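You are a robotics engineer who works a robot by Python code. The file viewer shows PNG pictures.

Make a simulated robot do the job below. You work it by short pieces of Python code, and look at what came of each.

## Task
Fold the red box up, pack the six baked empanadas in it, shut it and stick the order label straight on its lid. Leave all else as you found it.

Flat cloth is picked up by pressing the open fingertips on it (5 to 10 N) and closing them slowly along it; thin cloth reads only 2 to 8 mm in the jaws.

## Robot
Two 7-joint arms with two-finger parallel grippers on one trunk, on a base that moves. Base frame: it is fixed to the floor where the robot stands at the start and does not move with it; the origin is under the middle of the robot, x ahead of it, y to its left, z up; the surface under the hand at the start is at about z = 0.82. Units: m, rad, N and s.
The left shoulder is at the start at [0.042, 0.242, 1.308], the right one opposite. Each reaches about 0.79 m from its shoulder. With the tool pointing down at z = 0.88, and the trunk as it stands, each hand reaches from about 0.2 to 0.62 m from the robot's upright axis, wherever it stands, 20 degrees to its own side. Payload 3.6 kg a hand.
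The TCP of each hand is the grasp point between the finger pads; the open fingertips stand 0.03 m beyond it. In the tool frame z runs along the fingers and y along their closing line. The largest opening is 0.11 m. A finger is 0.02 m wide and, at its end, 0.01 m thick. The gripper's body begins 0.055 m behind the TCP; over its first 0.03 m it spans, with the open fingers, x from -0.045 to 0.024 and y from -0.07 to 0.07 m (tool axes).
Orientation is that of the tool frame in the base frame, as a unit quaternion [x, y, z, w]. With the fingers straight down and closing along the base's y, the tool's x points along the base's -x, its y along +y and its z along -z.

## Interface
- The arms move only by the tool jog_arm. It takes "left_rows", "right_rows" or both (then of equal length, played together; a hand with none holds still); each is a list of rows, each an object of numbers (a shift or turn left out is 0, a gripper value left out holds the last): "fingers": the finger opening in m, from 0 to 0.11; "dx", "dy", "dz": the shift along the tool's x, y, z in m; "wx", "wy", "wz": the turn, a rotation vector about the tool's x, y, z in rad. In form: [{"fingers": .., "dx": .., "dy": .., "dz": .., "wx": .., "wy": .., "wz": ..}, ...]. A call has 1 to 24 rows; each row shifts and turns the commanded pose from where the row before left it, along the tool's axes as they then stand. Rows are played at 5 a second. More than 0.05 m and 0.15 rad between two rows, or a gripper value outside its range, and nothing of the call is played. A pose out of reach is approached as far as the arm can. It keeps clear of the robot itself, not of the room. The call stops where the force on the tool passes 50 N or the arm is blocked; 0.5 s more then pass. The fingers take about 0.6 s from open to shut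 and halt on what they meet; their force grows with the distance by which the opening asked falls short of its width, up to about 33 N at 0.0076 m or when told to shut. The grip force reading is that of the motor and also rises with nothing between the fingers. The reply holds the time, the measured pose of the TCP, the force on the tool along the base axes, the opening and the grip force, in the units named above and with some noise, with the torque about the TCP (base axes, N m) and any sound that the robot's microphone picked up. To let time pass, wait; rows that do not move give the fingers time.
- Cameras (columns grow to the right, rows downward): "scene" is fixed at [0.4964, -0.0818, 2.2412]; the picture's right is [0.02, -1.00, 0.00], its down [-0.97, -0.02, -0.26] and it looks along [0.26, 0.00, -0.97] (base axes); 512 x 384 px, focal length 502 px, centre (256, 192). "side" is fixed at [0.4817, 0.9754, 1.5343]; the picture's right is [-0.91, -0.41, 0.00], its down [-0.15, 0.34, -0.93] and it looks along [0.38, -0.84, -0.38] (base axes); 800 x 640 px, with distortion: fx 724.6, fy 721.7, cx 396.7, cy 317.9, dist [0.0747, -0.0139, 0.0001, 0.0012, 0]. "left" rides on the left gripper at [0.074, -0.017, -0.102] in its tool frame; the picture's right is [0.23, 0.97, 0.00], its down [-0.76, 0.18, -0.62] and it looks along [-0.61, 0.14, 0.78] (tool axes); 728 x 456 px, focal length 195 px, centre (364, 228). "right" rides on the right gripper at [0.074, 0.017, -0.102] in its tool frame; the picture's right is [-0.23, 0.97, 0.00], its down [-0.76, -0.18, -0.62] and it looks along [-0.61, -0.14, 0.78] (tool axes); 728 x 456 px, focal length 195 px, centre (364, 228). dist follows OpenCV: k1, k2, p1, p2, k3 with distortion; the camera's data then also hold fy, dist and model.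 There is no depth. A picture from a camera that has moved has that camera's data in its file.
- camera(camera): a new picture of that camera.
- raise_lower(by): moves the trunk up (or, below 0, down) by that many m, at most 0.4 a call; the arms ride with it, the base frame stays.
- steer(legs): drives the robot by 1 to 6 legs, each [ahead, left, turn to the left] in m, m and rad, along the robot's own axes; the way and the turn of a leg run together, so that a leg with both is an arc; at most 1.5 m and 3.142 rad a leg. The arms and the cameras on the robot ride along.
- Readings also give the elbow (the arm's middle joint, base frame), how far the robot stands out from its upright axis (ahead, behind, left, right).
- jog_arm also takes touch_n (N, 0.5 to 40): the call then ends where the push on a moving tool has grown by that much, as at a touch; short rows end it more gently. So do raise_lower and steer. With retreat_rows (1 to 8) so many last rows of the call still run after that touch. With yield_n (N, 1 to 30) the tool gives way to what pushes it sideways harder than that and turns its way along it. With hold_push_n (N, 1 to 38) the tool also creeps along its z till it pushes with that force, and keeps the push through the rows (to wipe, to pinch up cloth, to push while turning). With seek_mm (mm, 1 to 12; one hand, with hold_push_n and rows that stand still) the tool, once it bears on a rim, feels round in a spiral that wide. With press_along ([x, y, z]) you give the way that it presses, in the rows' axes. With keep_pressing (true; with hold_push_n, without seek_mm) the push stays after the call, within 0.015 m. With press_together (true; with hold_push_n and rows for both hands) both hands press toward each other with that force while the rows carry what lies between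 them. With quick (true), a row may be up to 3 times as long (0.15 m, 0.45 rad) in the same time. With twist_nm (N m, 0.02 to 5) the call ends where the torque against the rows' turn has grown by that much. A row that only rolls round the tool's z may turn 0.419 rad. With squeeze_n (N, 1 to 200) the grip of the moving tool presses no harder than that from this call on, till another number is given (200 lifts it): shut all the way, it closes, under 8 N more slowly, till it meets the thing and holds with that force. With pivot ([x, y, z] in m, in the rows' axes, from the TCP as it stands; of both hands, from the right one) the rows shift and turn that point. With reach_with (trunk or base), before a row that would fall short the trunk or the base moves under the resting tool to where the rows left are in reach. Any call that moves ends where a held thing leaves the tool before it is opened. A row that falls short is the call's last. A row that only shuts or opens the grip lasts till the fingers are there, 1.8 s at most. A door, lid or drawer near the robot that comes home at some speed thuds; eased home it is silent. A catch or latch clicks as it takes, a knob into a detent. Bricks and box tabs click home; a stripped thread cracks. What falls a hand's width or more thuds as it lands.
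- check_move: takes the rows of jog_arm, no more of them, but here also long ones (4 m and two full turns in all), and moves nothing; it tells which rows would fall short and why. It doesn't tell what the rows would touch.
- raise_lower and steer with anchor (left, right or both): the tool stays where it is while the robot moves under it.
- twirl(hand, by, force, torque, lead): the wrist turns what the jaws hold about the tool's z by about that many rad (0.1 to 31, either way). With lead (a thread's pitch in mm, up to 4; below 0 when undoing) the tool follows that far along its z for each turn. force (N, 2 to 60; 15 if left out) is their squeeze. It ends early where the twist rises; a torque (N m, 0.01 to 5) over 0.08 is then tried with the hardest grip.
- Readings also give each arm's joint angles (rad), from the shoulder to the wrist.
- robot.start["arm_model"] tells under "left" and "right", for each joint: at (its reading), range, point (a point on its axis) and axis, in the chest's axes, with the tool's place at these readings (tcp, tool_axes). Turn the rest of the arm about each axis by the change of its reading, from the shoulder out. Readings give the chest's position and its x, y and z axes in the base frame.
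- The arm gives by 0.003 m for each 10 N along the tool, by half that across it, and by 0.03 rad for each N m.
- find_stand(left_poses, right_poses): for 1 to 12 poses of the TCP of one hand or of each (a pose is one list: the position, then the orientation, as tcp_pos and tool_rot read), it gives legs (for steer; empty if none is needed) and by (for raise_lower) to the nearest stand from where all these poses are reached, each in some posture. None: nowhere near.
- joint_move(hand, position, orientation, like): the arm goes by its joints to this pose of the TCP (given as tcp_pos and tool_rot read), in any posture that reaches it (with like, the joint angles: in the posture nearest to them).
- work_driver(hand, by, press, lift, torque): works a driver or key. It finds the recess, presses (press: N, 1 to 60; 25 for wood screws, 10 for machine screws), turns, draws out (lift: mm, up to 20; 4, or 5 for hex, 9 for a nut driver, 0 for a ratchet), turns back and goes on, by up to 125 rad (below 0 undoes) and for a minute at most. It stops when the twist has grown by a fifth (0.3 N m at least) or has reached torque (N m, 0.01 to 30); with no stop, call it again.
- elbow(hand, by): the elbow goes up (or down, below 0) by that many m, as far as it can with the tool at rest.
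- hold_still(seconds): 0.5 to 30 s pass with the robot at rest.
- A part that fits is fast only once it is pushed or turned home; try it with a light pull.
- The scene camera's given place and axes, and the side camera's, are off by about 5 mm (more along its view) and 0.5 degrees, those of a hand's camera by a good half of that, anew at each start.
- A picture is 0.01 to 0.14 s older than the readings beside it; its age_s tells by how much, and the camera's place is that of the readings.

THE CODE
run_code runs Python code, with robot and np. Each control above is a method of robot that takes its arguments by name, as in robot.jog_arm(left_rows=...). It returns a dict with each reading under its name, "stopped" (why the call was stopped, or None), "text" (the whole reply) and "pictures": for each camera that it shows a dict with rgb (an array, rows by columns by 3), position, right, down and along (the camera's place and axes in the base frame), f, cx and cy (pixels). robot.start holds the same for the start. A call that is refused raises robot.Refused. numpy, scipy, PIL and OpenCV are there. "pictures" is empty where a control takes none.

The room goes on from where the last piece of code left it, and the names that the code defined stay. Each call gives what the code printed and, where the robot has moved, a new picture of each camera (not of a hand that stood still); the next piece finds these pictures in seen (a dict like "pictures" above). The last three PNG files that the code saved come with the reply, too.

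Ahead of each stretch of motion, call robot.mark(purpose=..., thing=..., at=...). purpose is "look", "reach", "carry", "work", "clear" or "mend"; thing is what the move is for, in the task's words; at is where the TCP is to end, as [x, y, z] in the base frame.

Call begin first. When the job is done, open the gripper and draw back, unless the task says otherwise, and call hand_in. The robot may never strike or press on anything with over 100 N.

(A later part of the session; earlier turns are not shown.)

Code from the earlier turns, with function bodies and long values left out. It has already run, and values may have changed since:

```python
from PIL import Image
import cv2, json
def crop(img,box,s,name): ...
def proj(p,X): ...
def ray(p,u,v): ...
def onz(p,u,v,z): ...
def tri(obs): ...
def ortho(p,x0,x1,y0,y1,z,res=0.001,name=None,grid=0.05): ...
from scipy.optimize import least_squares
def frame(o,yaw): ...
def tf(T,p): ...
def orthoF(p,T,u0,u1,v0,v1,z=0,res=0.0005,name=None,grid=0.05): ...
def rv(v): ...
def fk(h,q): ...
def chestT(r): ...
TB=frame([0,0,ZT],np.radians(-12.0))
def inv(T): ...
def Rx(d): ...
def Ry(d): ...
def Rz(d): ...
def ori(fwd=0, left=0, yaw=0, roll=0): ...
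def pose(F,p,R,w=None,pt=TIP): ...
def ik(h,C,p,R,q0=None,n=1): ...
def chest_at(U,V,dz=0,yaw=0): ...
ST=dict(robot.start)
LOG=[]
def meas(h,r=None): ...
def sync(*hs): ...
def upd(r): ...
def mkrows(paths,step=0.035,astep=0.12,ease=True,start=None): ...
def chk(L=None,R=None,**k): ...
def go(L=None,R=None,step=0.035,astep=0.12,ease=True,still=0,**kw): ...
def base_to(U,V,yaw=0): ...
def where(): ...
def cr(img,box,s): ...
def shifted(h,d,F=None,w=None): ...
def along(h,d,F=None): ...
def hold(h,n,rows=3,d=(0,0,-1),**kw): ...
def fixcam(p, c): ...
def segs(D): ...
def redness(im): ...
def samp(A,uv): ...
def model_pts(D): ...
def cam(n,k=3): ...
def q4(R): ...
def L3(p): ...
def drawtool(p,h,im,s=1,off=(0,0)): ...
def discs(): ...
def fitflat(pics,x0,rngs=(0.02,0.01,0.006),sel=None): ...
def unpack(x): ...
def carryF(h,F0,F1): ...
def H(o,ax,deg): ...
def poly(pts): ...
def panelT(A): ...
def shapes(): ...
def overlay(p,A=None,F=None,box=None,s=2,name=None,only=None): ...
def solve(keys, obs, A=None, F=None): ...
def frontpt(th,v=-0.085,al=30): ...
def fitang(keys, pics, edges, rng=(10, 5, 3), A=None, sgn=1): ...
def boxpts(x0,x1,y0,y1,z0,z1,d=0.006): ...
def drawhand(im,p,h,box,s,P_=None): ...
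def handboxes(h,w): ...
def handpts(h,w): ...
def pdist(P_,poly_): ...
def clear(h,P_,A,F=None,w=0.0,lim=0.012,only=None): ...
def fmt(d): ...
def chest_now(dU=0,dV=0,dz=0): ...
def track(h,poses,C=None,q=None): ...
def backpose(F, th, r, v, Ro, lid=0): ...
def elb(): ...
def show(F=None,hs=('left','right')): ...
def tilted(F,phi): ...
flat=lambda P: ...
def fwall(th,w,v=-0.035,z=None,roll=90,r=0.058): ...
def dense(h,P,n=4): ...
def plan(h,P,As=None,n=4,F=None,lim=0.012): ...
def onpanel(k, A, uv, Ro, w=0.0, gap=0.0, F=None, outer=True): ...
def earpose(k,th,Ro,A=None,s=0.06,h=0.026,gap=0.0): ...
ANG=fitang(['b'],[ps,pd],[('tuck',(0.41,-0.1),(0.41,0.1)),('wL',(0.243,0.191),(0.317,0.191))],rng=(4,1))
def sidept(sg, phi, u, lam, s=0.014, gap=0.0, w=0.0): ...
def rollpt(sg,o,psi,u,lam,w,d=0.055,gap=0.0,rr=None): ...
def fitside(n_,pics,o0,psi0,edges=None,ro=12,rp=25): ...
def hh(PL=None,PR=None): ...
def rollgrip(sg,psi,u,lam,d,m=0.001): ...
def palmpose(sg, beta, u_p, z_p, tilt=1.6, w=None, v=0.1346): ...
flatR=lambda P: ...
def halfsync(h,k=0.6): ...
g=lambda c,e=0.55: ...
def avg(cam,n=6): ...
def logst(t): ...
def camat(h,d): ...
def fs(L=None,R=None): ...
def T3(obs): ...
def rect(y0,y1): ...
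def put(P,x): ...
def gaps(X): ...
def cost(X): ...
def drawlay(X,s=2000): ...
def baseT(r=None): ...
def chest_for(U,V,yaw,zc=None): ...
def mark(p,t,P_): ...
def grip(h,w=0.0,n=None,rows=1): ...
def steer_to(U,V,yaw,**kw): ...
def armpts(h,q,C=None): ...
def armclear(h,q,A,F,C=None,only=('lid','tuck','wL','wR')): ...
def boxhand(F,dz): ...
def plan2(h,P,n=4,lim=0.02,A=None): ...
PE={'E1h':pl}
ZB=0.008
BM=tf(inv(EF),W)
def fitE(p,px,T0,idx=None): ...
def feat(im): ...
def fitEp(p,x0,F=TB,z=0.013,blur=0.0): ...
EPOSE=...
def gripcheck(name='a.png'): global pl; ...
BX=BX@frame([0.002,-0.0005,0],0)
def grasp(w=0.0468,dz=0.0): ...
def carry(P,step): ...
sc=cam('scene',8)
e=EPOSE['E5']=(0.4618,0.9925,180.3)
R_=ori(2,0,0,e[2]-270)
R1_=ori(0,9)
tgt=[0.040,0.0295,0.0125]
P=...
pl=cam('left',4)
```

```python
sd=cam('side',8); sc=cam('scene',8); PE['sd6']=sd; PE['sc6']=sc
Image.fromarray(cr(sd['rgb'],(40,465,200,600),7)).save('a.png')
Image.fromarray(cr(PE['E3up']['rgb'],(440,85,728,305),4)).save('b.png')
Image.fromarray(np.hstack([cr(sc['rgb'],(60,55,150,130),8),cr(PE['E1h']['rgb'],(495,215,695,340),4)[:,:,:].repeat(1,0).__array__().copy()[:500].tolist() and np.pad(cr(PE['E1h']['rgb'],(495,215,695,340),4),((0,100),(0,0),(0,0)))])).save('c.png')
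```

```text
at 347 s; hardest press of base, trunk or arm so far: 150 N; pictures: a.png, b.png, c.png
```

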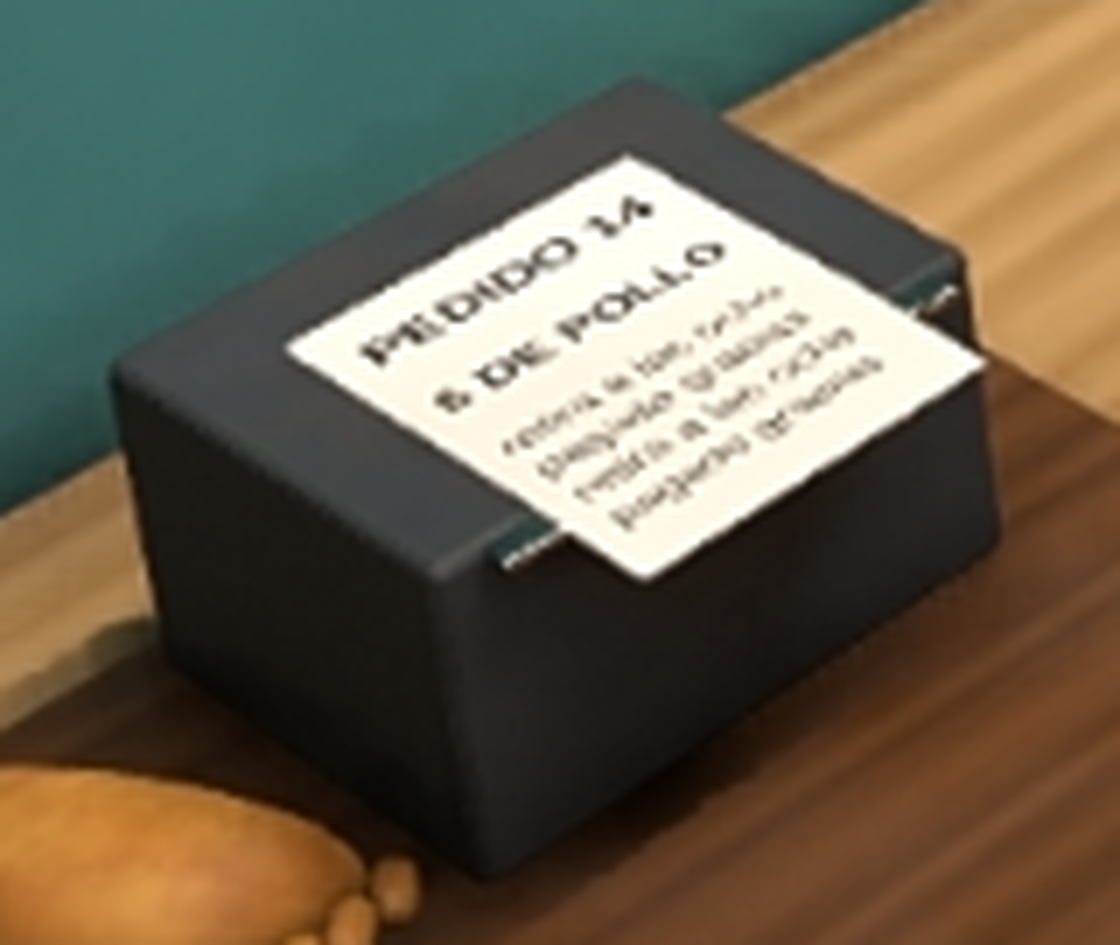

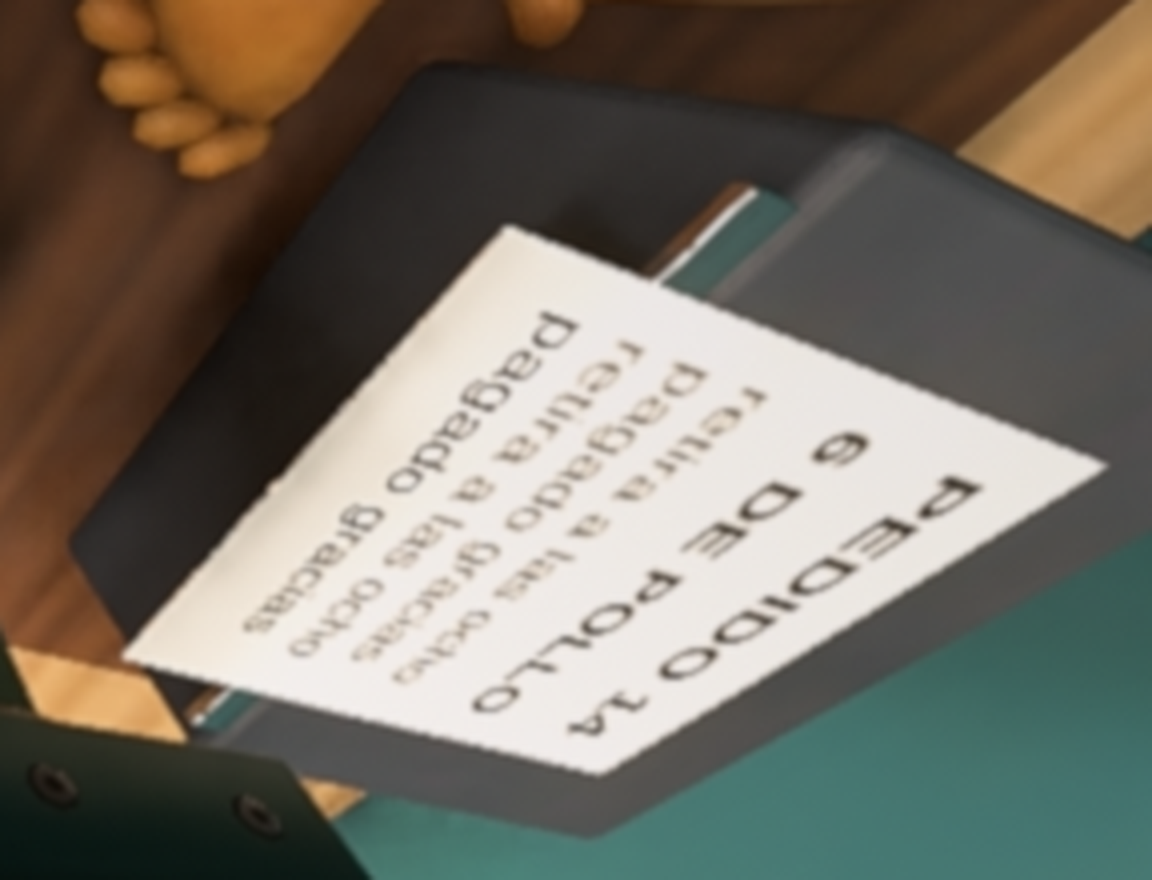

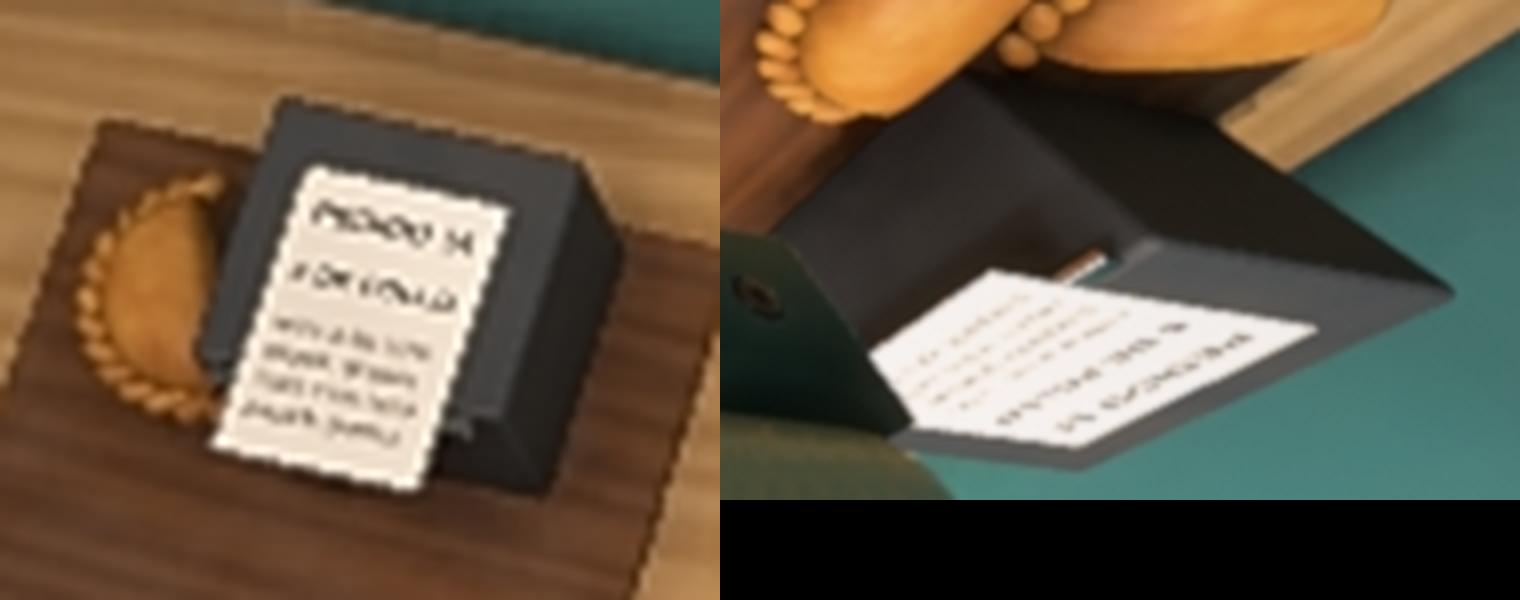

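```python
S_=lambda x,y:(PE['sd6'],40+x/7,465+y/7); H_=lambda x,y:(PE['E3up'],440+x/4,85+y/4); C_=lambda x,y:(PE['sc6'],60+x/8,55+y/8); G_=lambda x,y:(PE['E1h'],495+(x-720)/4,215+y/4)
pts={'labFL':[S_(645,582),H_(508,222),C_(210,447),G_(990,268)],'labFR':[S_(988,364),H_(120,659),C_(419,492)],'labBL':[S_(284,349),H_(1111,466),C_(309,163),G_(1320,328)],'labBR':[S_(630,153),H_(598,777),C_(513,208),G_(1080,447)],
'topFL':[S_(440,575),H_(880,135),C_(200,357),G_(1150,243)],'topBL':[S_(110,372),C_(283,97),G_(1455,292)],'topBR':[S_(635,75),H_(592,840),C_(580,163),G_(1082,471)],'botFL':[S_(487,882),H_(425,64),G_(965,72)],'botFR':[S_(1002,545),H_(68,545),C_(545,495)],'lipL':[S_(503,568),H_(750,188),G_(1102,258)]}
DP={}
for k,o in pts.items(): X,res=tri(o); DP[k]=tf(inv(TB),X); print(k,np.round(DP[k],4),[tuple(map(float,r_)) for r_ in res])
bd=np.array([(432,482),(386,498),(340,498),(296,488),(255,468),(220,440),(194,403),(177,360),(170,312),(175,265),(191,222),(218,183),(255,150),(295,125)]); UV=np.c_[0.70-bd[:,1]*0.00025,1.10-bd[:,0]*0.00025]
for order in (1,-1):
    s=least_squares(lambda x:(put(BM[::order,:2],x)-UV).ravel(),[0.615,1.03,1.9]); print(order,np.round(s.x[:2],4),np.degrees(s.x[2]),np.abs(s.fun).max())
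```

```text
labFL [0.5397 0.9596 0.0804] [(0.0, 1.7), (5.8, -3.5), (1.0, 0.7), (2.7, 2.2)]
labFR [0.5398 0.8828 0.0818] [(0.4, 0.5), (2.4, 1.0), (0.1, 0.2)]
labBL [0.6568 0.9587 0.0801] [(-0.5, 1.4), (8.5, -0.5), (1.1, 0.8), (2.4, 1.2)]
labBR [0.6567 0.8812 0.0802] [(0.2, 1.4), (4.1, 0.7), (0.6, 0.5), (1.1, 1.0)]
topFL [0.575  0.9775 0.0776] [(0.5, 1.5), (3.4, 0.3), (0.4, 0.3), (2.7, 0.9)]
topBL [0.6826 0.9793 0.0775] [(-0.5, 0.7), (0.6, 0.6), (3.8, 1.1)]
topBR [0.6808 0.8628 0.0789] [(0.6, 1.7), (4.0, 0.6), (0.7, 0.4), (1.5, 1.3)]
botFL [0.5753 0.9781 0.0076] [(0.7, 1.0), (4.2, -0.5), (-0.9, 0.3)]
botFR [0.5735 0.8632 0.0101] [(-0.4, 0.0), (2.2, 0.6), (0.2, 0.9)]
lipL [0.5688 0.9688 0.0764] [(0.7, 1.4), (2.2, 2.0), (1.1, 0.3)]
1 [0.6144 1.0325] 112.47708782986967 0.0014632348430487774
-1 [0.6109 1.0388] -68.27003549547182 0.05390714292195786
at 347 s; hardest press of base, trunk or arm so far: 150 N; pictures: none, as the robot has not moved
```

```python
def boxd(X,lo,hi):
    d=np.maximum(lo-X,X-hi); return (np.linalg.norm(np.maximum(d,0),axis=1)+np.minimum(d.max(1),0)).min()
DLO,DHI=np.array([0.566,0.862,0]),np.array([0.684,0.9825,0.080]); LLO,LHI=np.array([0.532,0.88,0.078]),np.array([0.66,0.961,0.082])
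def dispclear(P_,w=None):
    w=P_[2] if w is None else w; X=tf(inv(TB),P_[0]+np.vstack(list(handpts('left',w).values()))@P_[1].T); return boxd(X,DLO,DHI),boxd(X,LLO,LHI),X[:,2].min()
C=chestT(ST); q5=[1.5,1.39,-2.07,0.88,2.28,-1.1,0.3]; e6=np.array([0.6144,1.0325])
for fwd in (24,30,36):
  for rho in (8,15,22):
    for lat in (0,6,10,14):
      best=None
      for da in (0,0.004):
        Ro=ori(fwd,-lat,rho); ax=np.array([np.cos(np.radians(22.5)),np.sin(np.radians(22.5))]); w=0.068
        # the mid-pad point 8 mm behind the tips sits over the empanada's centre
        c=e6+da*ax; P_=pose(TB,[c[0],c[1],0.02],Ro,w,pt=[0,0,0.022]); z0=dispclear(P_)[2]; P_=(P_[0]+[0,0,ZB+0.001-z0],P_[1],w)
        d=dispclear(P_); er,q,el=ik('left',C,P_[0],P_[1],q5)
        if da==0: s_='fwd %d rho %d lat %d: disp %.0f lab %.0f ik %.4f j4 %.2f'%(fwd,rho,lat,d[0]*1e3,d[1]*1e3,er,q[3])
        else: s_+=' | +4mm disp %.0f'%(d[0]*1e3)
      print(s_)
```

```text
fwd 24 rho 8 lat 0: disp -7 lab 9 ik 0.0013 j4 0.19 | +4mm disp -6
fwd 24 rho 8 lat 6: disp -3 lab 18 ik 0.0007 j4 0.19 | +4mm disp -1
fwd 24 rho 8 lat 10: disp -0 lab 23 ik 0.0009 j4 0.19 | +4mm disp 1
fwd 24 rho 8 lat 14: disp 2 lab 25 ik 0.0016 j4 0.19 | +4mm disp 4
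fwd 24 rho 15 lat 0: disp -10 lab 4 ik 0.0019 j4 0.19 | +4mm disp -9
fwd 24 rho 15 lat 6: disp -5 lab 13 ik 0.0001 j4 0.32 | +4mm disp -3
fwd 24 rho 15 lat 10: disp -2 lab 20 ik 0.0001 j4 0.38 | +4mm disp -0
fwd 24 rho 15 lat 14: disp 1 lab 23 ik 0.0001 j4 0.41 | +4mm disp 2
fwd 24 rho 22 lat 0: disp -11 lab -0 ik 0.0036 j4 0.19 | +4mm disp -10
fwd 24 rho 22 lat 6: disp -6 lab 11 ik 0.0001 j4 0.35 | +4mm disp -5
fwd 24 rho 22 lat 10: disp -3 lab 18 ik 0.0000 j4 0.45 | +4mm disp -1
fwd 24 rho 22 lat 14: disp -0 lab 22 ik 0.0000 j4 0.51 | +4mm disp 1
fwd 30 rho 8 lat 0: disp -8 lab 7 ik 0.0000 j4 0.63 | +4mm disp -7
fwd 30 rho 8 lat 6: disp -3 lab 14 ik 0.0000 j4 0.64 | +4mm disp -2
fwd 30 rho 8 lat 10: disp -1 lab 21 ik 0.0000 j4 0.64 | +4mm disp 0
fwd 30 rho 8 lat 14: disp 1 lab 24 ik 0.0001 j4 0.63 | +4mm disp 3
fwd 30 rho 15 lat 0: disp -11 lab 2 ik 0.0000 j4 0.62 | +4mm disp -10
fwd 30 rho 15 lat 6: disp -6 lab 9 ik 0.0001 j4 0.67 | +4mm disp -5
fwd 30 rho 15 lat 10: disp -3 lab 16 ik 0.0000 j4 0.69 | +4mm disp -2
fwd 30 rho 15 lat 14: disp -1 lab 22 ik 0.0001 j4 0.70 | +4mm disp 1
fwd 30 rho 22 lat 0: disp -13 lab -0 ik 0.0000 j4 0.57 | +4mm disp -12
fwd 30 rho 22 lat 6: disp -8 lab 5 ik 0.0000 j4 0.67 | +4mm disp -7
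fwd 30 rho 22 lat 10: disp -5 lab 12 ik 0.0000 j4 0.71 | +4mm disp -4
fwd 30 rho 22 lat 14: disp -2 lab 19 ik 0.0000 j4 0.74 | +4mm disp -0
fwd 36 rho 8 lat 0: disp -9 lab 6 ik 0.0001 j4 0.80 | +4mm disp -8
fwd 36 rho 8 lat 6: disp -4 lab 12 ik 0.0001 j4 0.81 | +4mm disp -3
fwd 36 rho 8 lat 10: disp -2 lab 17 ik 0.0001 j4 0.81 | +4mm disp -1
fwd 36 rho 8 lat 14: disp 0 lab 23 ik 0.0001 j4 0.81 | +4mm disp 2
fwd 36 rho 15 lat 0: disp -13 lab 1 ik 0.0000 j4 0.79 | +4mm disp -12
fwd 36 rho 15 lat 6: disp -8 lab 6 ik 0.0000 j4 0.83 | +4mm disp -6
fwd 36 rho 15 lat 10: disp -5 lab 10 ik 0.0001 j4 0.85 | +4mm disp -3
fwd 36 rho 15 lat 14: disp -2 lab 17 ik 0.0001 j4 0.86 | +4mm disp -1
fwd 36 rho 22 lat 0: disp -16 lab -0 ik 0.0001 j4 0.75 | +4mm disp -14
fwd 36 rho 22 lat 6: disp -10 lab 0 ik 0.0000 j4 0.82 | +4mm disp -9
fwd 36 rho 22 lat 10: disp -7 lab 6 ik 0.0001 j4 0.86 | +4mm disp -6
fwd 36 rho 22 lat 14: disp -4 lab 13 ik 0.0001 j4 0.88 | +4mm disp -2
at 347 s; hardest press of base, trunk or arm so far: 150 N; pictures: none, as the robot has not moved
```

```python
E6F=TB@frame([0.6144,1.0325,ZB],np.radians(112.5))
def e6pose(fwd,lat,rho,w=0.068,dx=0.0,dy=0.0):
    Ro=ori(fwd,-lat,rho); c=tf(inv(TB),tf(E6F,[dx,dy,0])); P_=pose(TB,[c[0],c[1],0.02],Ro,w,pt=[0.005,0,0.027]); z0=dispclear(P_)[2]; return (P_[0]+[0,0,ZB+0.001-z0],P_[1],w)
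for fwd,lat,rho in [(30,8,8),(30,10,8),(30,12,10),(31,10,12),(31,12,14),(30,6,4),(30,8,4)]:
    P_=e6pose(fwd,lat,rho,dx=0.001); d=dispclear(P_); er,q,el=ik('left',C,P_[0],P_[1],q5)
    cor=lambda w,s:np.round(tf(inv(E6F),P_[0]+P_[1]@[0.01,s*w/2,0.03])*1000,1)
    G=inv(E6F)@np.block([[P_[1],P_[0][:,None]],[np.zeros((1,3)),np.ones((1,1))]]); T=BX@frame([0.037,-0.029,0.013],np.pi/2)@G; Q=(T[:3,3],T[:3,:3],0.058)
    er2,q2,el=ik('left',C,Q[0],Q[1],ST['left_joint angles'])
    print(fwd,lat,rho,'disp %.1f lab %.0f ik %.4f j4 %.2f'%(d[0]*1e3,d[1]*1e3,er,q[3]),'corners',cor(0.05,-1),cor(0.05,1),'\n    place ik %.4f'%er2,np.round(q2,2),{k:round(v*1000) for k,v in clear('left',Q,ANG,lim=0.025).items()},min(armclear('left',q2,ANG,BX).values()))
```

```text
30 8 8 disp -0.3 lab 19 ik 0.0000 j4 0.62 corners [-22.9   9.1  10.6] [25.  -3.3  3.6] 
    place ik 0.0000 [ 1.37  0.8  -1.78  1.92  1.12 -1.6   2.56] {'fin:table': 15, 'fin:base': 12, 'cam:f': 9} 57
30 10 8 disp 1.1 lab 23 ik 0.0000 j4 0.62 corners [-23.    9.1  12.9] [24.7 -3.2  4.2] 
    place ik 0.0000 [ 1.36  0.83 -1.76  1.94  1.08 -1.57  2.57] {'fin:table': 15, 'fin:base': 12, 'cam:f': 11} 57
30 12 10 disp 1.9 lab 25 ik 0.0000 j4 0.63 corners [-23.3   8.3  15.3] [24.5 -2.3  4.9] 
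    place ik 0.0001 [ 1.35  0.84 -1.76  1.95  1.06 -1.56  2.62] {'fin:table': 15, 'fin:base': 12, 'cam:f': 12} 57
31 10 12 disp -0.1 lab 19 ik 0.0001 j4 0.69 corners [-23.6   7.3  12.9] [24.8 -1.6  4.2] 
    place ik 0.0001 [ 1.38  0.79 -1.79  1.92  1.11 -1.63  2.68] {'fin:table': 15, 'fin:base': 12, 'cam:f': 12} 58
31 12 14 disp 0.8 lab 21 ik 0.0000 j4 0.70 corners [-23.8   6.5  15.3] [24.5 -0.7  4.9] 
    place ik 0.0001 [ 1.37  0.8  -1.79  1.94  1.09 -1.63  2.73] {'fin:table': 15, 'fin:base': 12, 'cam:f': 13} 58
30 6 4 disp -0.3 lab 20 ik 0.0001 j4 0.59 corners [-22.2  10.7   8.2] [25. -5.  3.] 
    place ik 0.0000 [ 1.37  0.81 -1.77  1.91  1.12 -1.58  2.47] {'fin:table': 15, 'fin:base': 12, 'cam:f': 8} 56
30 8 4 disp 1.0 lab 23 ik 0.0001 j4 0.58 corners [-22.3  10.8  10.6] [24.7 -4.9  3.6] 
    place ik 0.0000 [ 1.36  0.83 -1.76  1.93  1.08 -1.55  2.47] {'fin:table': 15, 'fin:base': 12, 'cam:f': 9} 56
at 347 s; hardest press of base, trunk or arm so far: 150 N; pictures: none, as the robot has not moved
```

```python
r=go([pose(BX,[0.0405,0.0295,0.0095],R1_)],ease=False)
mark('clear','empanada',pose(BX,[0.025,0.03,0.095],R1_))
r=grip('left',0.058); show(BX,['left'])
G6=e6pose(30,12,9,dx=0.003); pre=(G6[0]-G6[1][:,2]*0.025+np.array([0,0,0.018]),G6[1],None)
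print(dispclear(G6),dispclear(pre,0.068))
P=[pose(BX,[0.04,0.025,0.042],R1_),pose(BX,[0.022,0.04,0.098],ori(0,6)),pose(TB,[0.195,0.80,0.112],ori(4,1,2),0.068),pose(TB,[0.30,0.94,0.10],ori(12,-4,4)),pose(TB,[0.53,1.03,0.075],ori(26,-10,8)),pre]
plan2('left',P,lim=0.015); chk(P+[G6])
r=go(P[:1],step=0.016); pl=cam('left',4); orthoF(pl,BX,-0.09,0.11,-0.13,0.13,z=0.007,res=0.00025,name='a.png',grid=0.02)
```

```text
left tip [0.0394 0.0291 0.0122] z [-0.    0.16 -0.99] err [-1.1 -0.4  2.7] 0.004 F [-0.1  0.1 -0.3] T [-0.01 -0.   -0.01] w 0.0581 g 0.1 q [ 1.42  0.82 -1.71  1.62  1.9  -1.67  2.29] elb [ 0.25  0.45 -0.04]
t 348.5 stopped None []
(np.float64(0.00406938088295461), np.float64(0.02695692596798256), np.float64(0.009000000000000008)) (np.float64(0.008915200872393473), np.float64(0.030023221035340858), np.float64(0.04817751677215687))
0 tip [0.227 0.64  0.042] e 0.0001 [ 1.48  0.83 -1.71  1.64  1.97 -1.74  2.32] elb [ 0.25  0.45 -0.02] arm 20 {'fin:table': 12, 'fin:base': 9}
1 tip [0.209 0.654 0.098] e 0.0000 [ 1.59  0.94 -1.7   1.86  2.05 -1.8   2.44] elb [0.23 0.48 0.  ] arm 24 {}
2 tip [0.195 0.8   0.112] e 0.0000 [ 1.58  1.48 -1.72  2.4   1.85 -1.74  2.47] elb [ 0.08  0.55 -0.  ] arm 50 {}
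3 tip [0.3  0.94 0.1 ] e 0.0001 [ 1.58  2.02 -1.8   2.27  1.58 -1.38  1.76] elb [-0.09  0.54 -0.01] arm 65 {}
4 tip [0.53  1.03  0.075] e 0.0001 [ 1.75  1.8  -2.03  1.38  1.64 -0.84  1.05] elb [-0.02  0.55 -0.02] arm 127 {}
5 tip [0.606 1.039 0.062] e 0.0001 [ 1.7   1.52 -2.25  0.9   2.15 -0.58  0.59] elb [ 0.06  0.55 -0.01] arm 245 {}
check: every row is in reach
at 350 s; hardest press of base, trunk or arm so far: 150 N; pictures: scene, left, side, a.png
```

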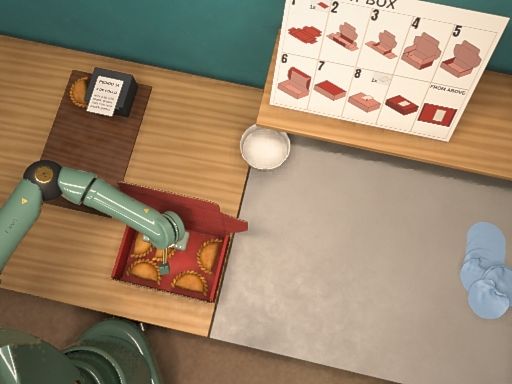

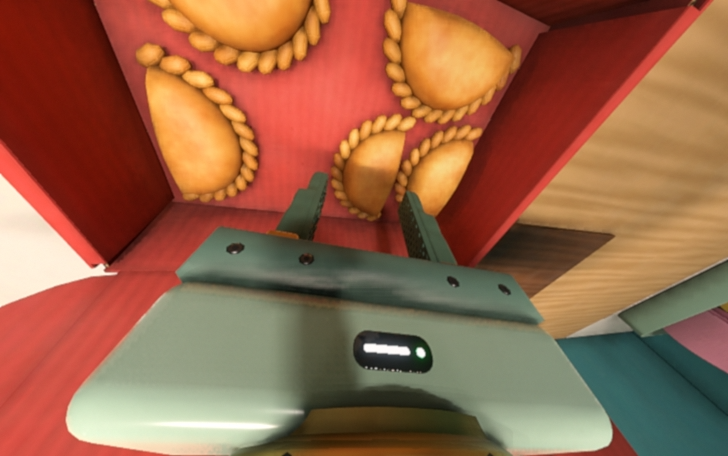

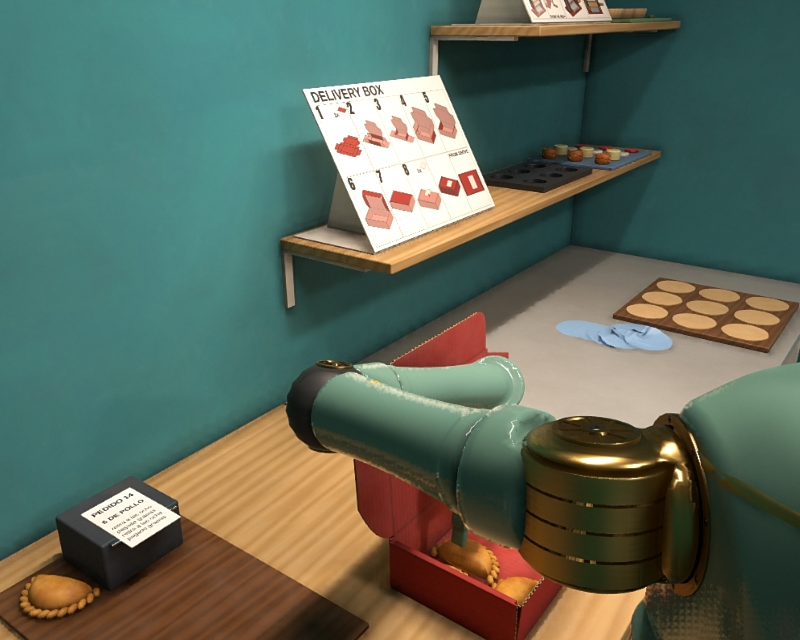

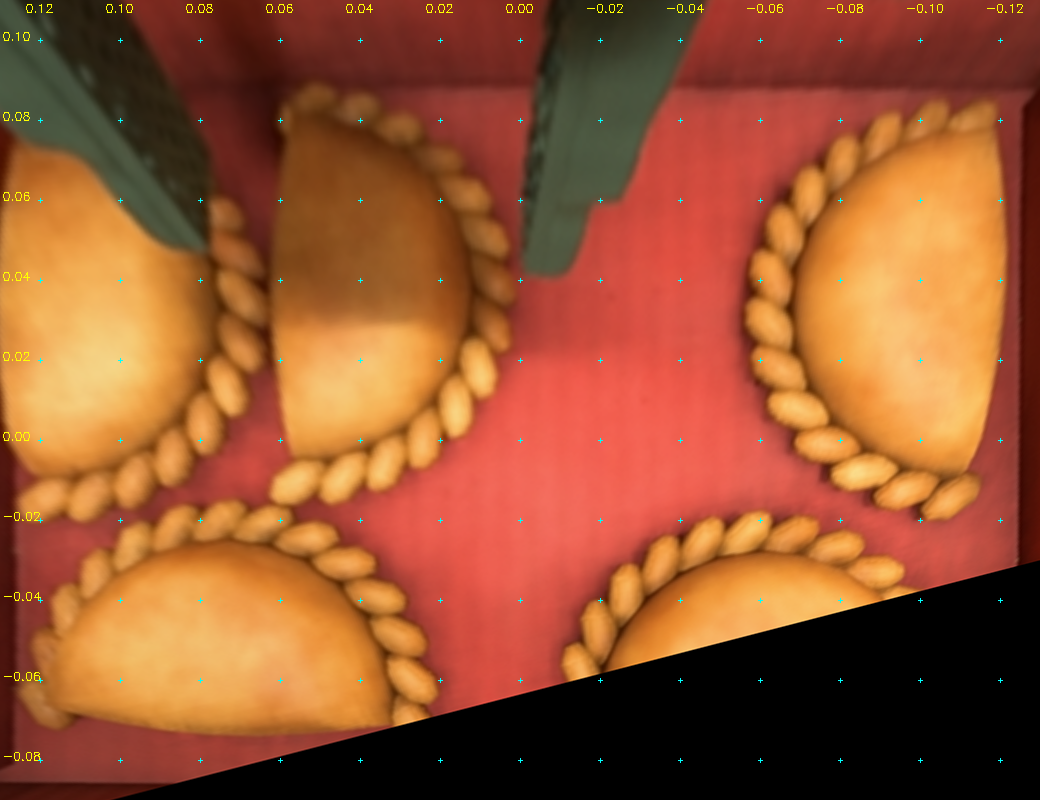

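```python
mark('reach','empanada',G6)
r=go(P[1:],step=[0.03,0.04,0.045,0.04,0.022]); show(TB,['left'])
pl=cam('left',6); PE['E6pre']=pl
im=orthoF(pl,TB,0.52,0.72,0.93,1.11,z=0.013,res=0.00025,grid=0.02)
for u,v in put(BM[:,:2],[0.6144,1.0325,np.radians(112.5)]): cv2.circle(im,(int((1.11-v)/0.00025),int((0.72-u)/0.00025)),4,(0,0,255),-1)
Image.fromarray(im).save('a.png')
box=(230,60,520,290); im=cr(pl['rgb'],box,4).astype(float); im=(255*(im/255)**0.7).astype(np.uint8); drawhand(im,pl,'left',box,4,G6)
cs=np.array([[a,b,c] for a in (0.566,0.684) for b in (0.862,0.9825) for c in (0.008,0.08)]); uv=((proj(pl,tf(TB,cs))-box[:2])*4).astype(int)
for a in range(8):
    for m in (1,2,4):
        if a<a^m: cv2.line(im,tuple(map(int,uv[a])),tuple(map(int,uv[a^m])),(0,255,255),1)
Image.fromarray(im).save('b.png')
```

```text
left tip [0.6025 1.0377 0.064 ] z [ 0.52 -0.1  -0.85] err [-3.4 -1.   1.9] 0.006 F [-0.2  0.7  0.4] T [-0.02 -0.    0.03] w 0.068 g 0.2 q [ 1.62  1.55 -2.12  0.94  2.06 -0.61  0.66] elb [ 0.05  0.55 -0.01]
t 354.3 stopped None []
at 354 s; hardest press of base, trunk or arm so far: 150 N; pictures: scene, left, side, a.png, b.png
```

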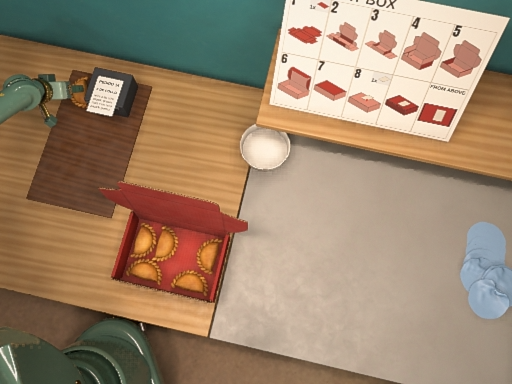

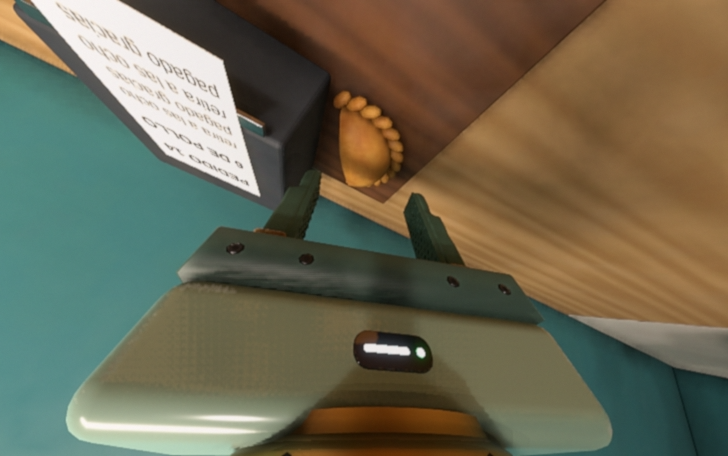

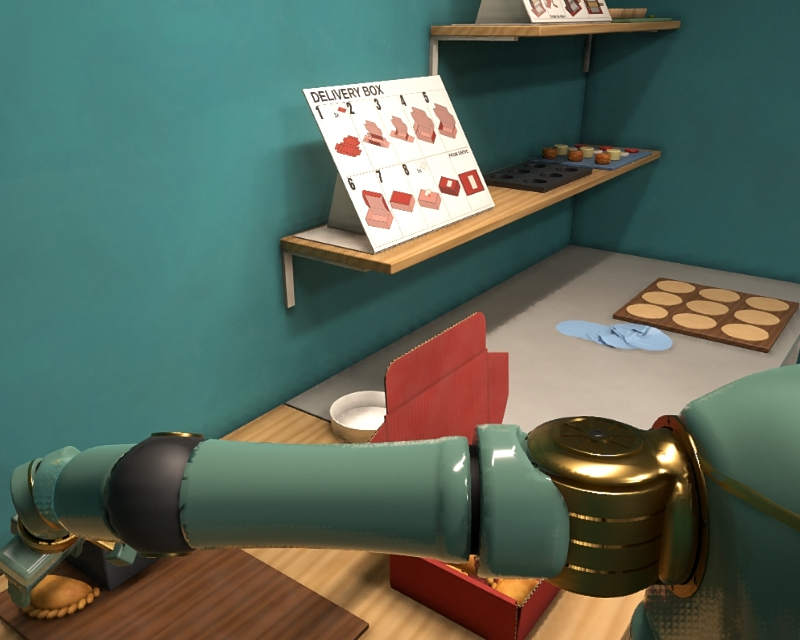

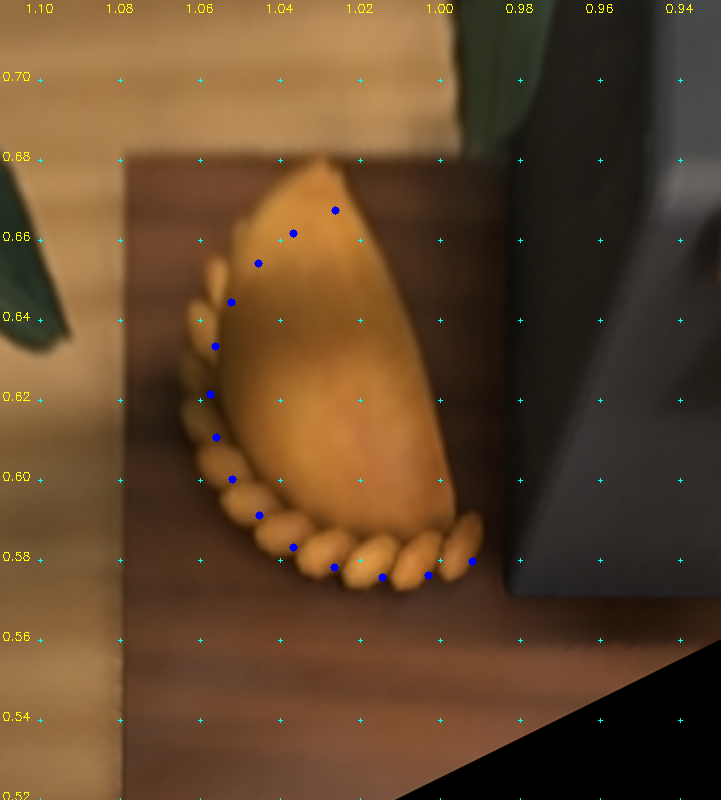

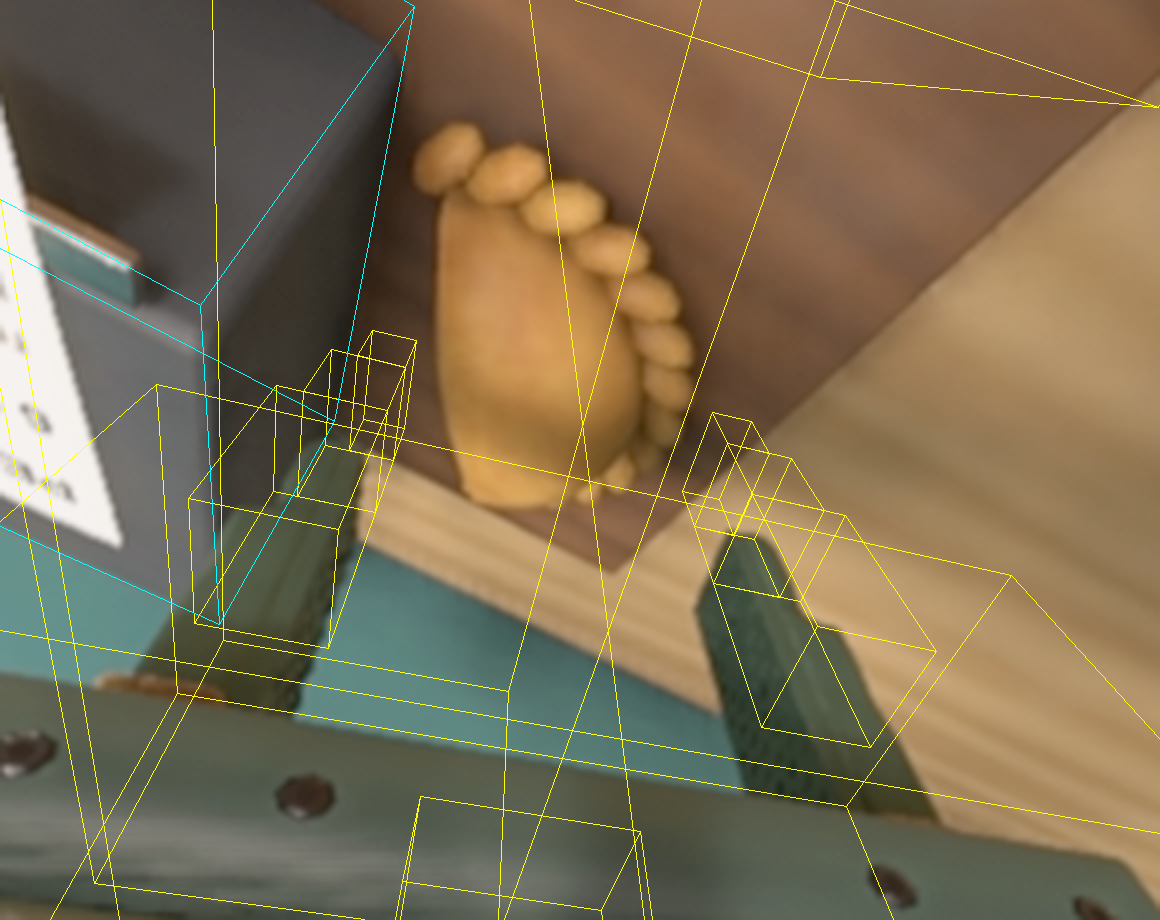

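```python
E6F=TB@frame([0.6184,1.035,ZB],np.radians(112.5)); DLO[0]=0.571
G6=e6pose(30,11,9,dx=0.0025); print(dispclear(G6))
G6c=(G6[0]+TB[:3,:3]@np.array([0.0015,0.0005,-0.0003]),G6[1],None)
r=go([G6c],step=0.008,touch_n=4); show(TB,['left'])
pl=cam('left',4); im=cr(pl['rgb'],(230,60,520,290),4).astype(float); Image.fromarray((255*(im/255)**0.7).astype(np.uint8)).save('a.png')
p_,Rm=meas('left'); print(dispclear((p_,Rm,0.068)), [np.round(tf(inv(E6F),p_+Rm@[0.01,s*0.025,0.03])*1000,1) for s in (-1,1)])
```

```text
(np.float64(0.005396305074852781), np.float64(0.02713666665264003), np.float64(0.009000000000000008))
left tip [0.6209 1.0394 0.0242] z [ 0.52 -0.09 -0.85] err [-3.8  0.7  2.3] 0.003 F [0.8 0.1 0.1] T [-0.01 -0.01  0.01] w 0.068 g 0.0 q [ 1.3   1.34 -2.06  0.62  2.58 -0.55  0.29] elb [ 0.11  0.54 -0.04]
t 357.4 stopped None []
(np.float64(0.0065925015099177475), np.float64(0.029075702963264043), np.float64(0.0109044057546267)) [array([-19.7,  10.3,  16.1]), array([28. , -1.1,  6.5])]
at 357 s; hardest press of base, trunk or arm so far: 150 N; pictures: scene, left, side, a.png
```

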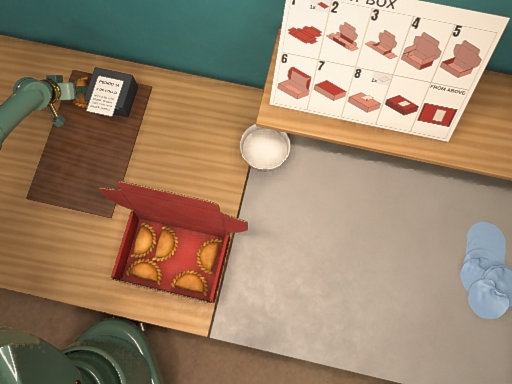

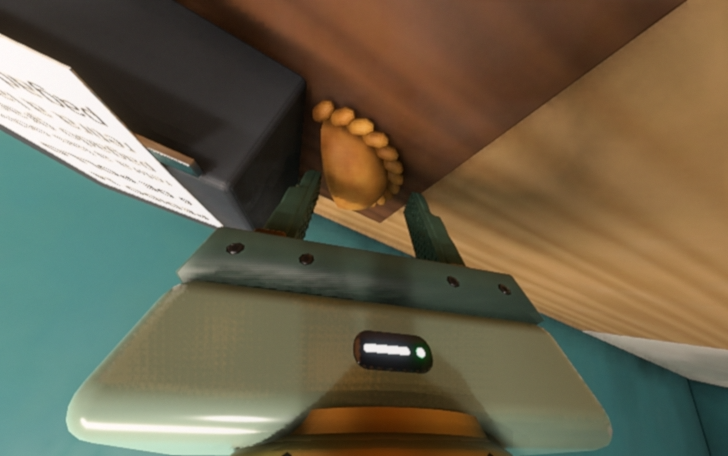

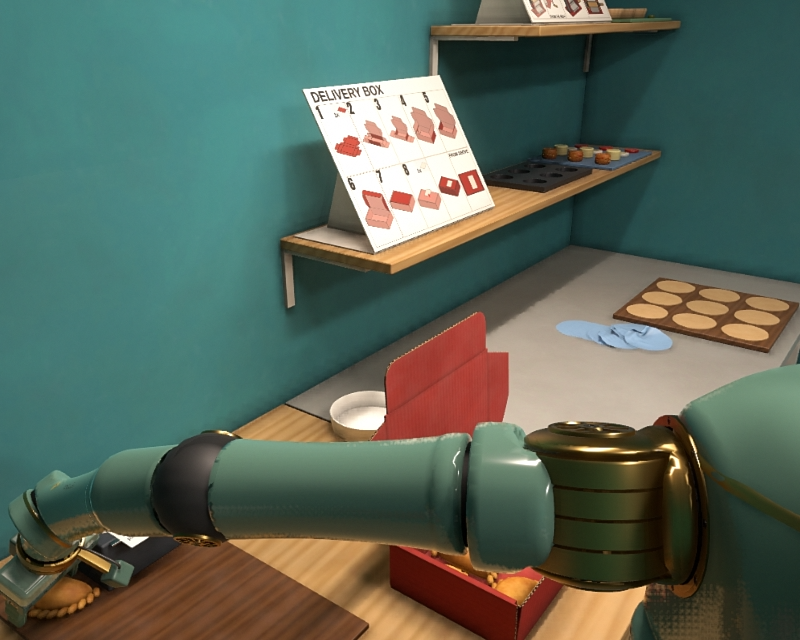

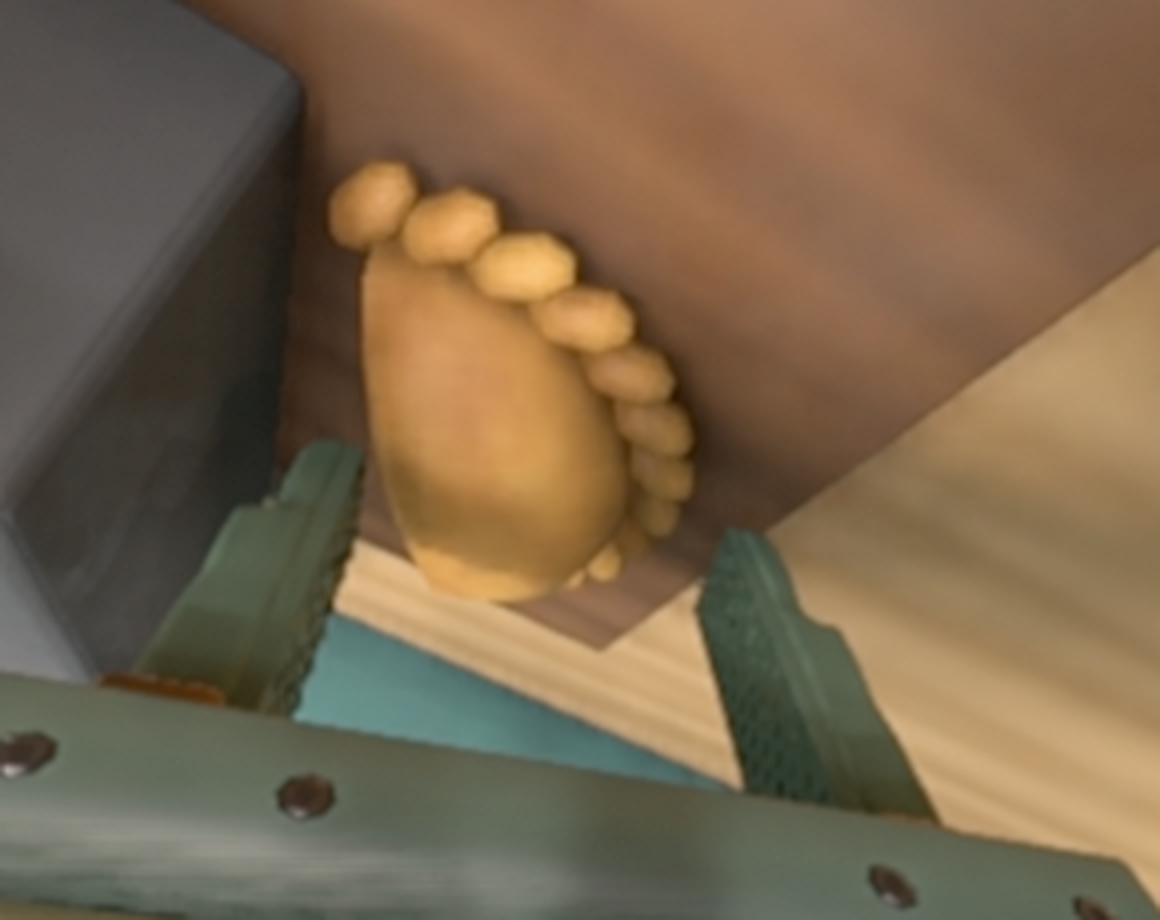

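```python
C=chestT(ST); qn=ST['left_joint angles']
for fwd,lat,rho,w,dx in [(30,6,12,0.06,0.004),(30,7,13,0.06,0.004),(30,5,14,0.06,0.007),(30,4,15,0.06,0.009),(30,8,12,0.06,0.003)]:
    P_=e6pose(fwd,lat,rho,w=w,dx=dx); d=dispclear(P_); er,q,el=ik('left',C,P_[0],P_[1],qn)
    cor=lambda w,s:np.round(tf(inv(E6F),P_[0]+P_[1]@[0.01,s*w/2,0.03])*1000,1)
    print(fwd,lat,rho,dx,'disp %.1f lab %.0f ik %.4f'%(d[0]*1e3,d[1]*1e3,er),np.round(q,2),cor(0.05,-1),cor(0.05,1))
```

```text
30 6 12 0.004 disp 5.2 lab 18 ik 0.0000 [ 1.38  1.29 -2.2   0.62  2.39 -0.55  0.53] [-20.5   7.4   7.7] [28.4 -1.7  2.5]
30 7 13 0.004 disp 6.8 lab 19 ik 0.0001 [ 1.38  1.3  -2.2   0.63  2.4  -0.55  0.55] [-20.6   7.    8.9] [28.3 -1.2  2.8]
30 5 14 0.007 disp 3.7 lab 18 ik 0.0000 [ 1.41  1.29 -2.25  0.63  2.34 -0.56  0.63] [-17.7   6.5   6.6] [31.6 -0.8  2.3]
30 4 15 0.009 disp 2.1 lab 18 ik 0.0001 [ 1.43  1.28 -2.28  0.63  2.3  -0.57  0.68] [-15.7   6.1   5.5] [33.7 -0.4  2. ]
30 8 12 0.003 disp 7.1 lab 20 ik 0.0001 [ 1.36  1.31 -2.17  0.62  2.44 -0.55  0.48] [-21.5   7.4  10. ] [27.2 -1.6  3. ]
at 357 s; hardest press of base, trunk or arm so far: 150 N; pictures: none, as the robot has not moved
```

```python
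G6=e6pose(30,6.5,13,w=0.06,dx=0.004); G6c=(G6[0]+TB[:3,:3]@np.array([0.003,-0.0003,-0.0012]),G6[1],0.06)
r=go([G6c],astep=0.03,step=0.004,touch_n=5); show(TB,['left'])
p_,Rm=meas('left'); print(dispclear((p_,Rm,0.06)), [np.round(tf(inv(E6F),p_+Rm@[0.01,s*0.025,0.03])*1000,1) for s in (-1,1)])
r=grip('left',0.0468,rows=5); show(TB,['left'])
pl=cam('left',4); im=cr(pl['rgb'],(230,60,520,290),4).astype(float); Image.fromarray((255*(im/255)**0.7).astype(np.uint8)).save('a.png')
orthoF(pl,E6F,-0.06,0.06,-0.07,0.07,z=0.005,res=0.0002,name='b.png',grid=0.02)
```

```text
left tip [0.6238 1.0403 0.0173] z [ 0.51  0.02 -0.86] err [-1.7  0.6  0. ] 0.003 F [ 0.9 -0.3  0. ] T [-0.02 -0.05 -0.02] w 0.0616 g 0.1 q [ 1.29  1.3  -2.04  0.59  2.33 -0.59  0.56] elb [ 0.12  0.53 -0.04]
t 359.2 stopped None []
(np.float64(0.0048536856491208785), np.float64(0.017882952843068144), np.float64(0.007892024192364122)) [array([-20.8,   5.7,   7.1]), array([28.2, -2.5,  1.5])]
left tip [0.6241 1.0407 0.0173] z [ 0.51  0.01 -0.86] err [-1.6  1.1  0. ] 0.005 F [ 0.3 -0.4  1.6] T [-0.04 -0.01  0.01] w 0.048 g 2.9 q [ 1.3   1.31 -2.05  0.61  2.31 -0.57  0.57] elb [ 0.12  0.53 -0.04]
t 361.4 stopped None []
at 361 s; hardest press of base, trunk or arm so far: 150 N; pictures: scene, left, side, a.png, b.png
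```

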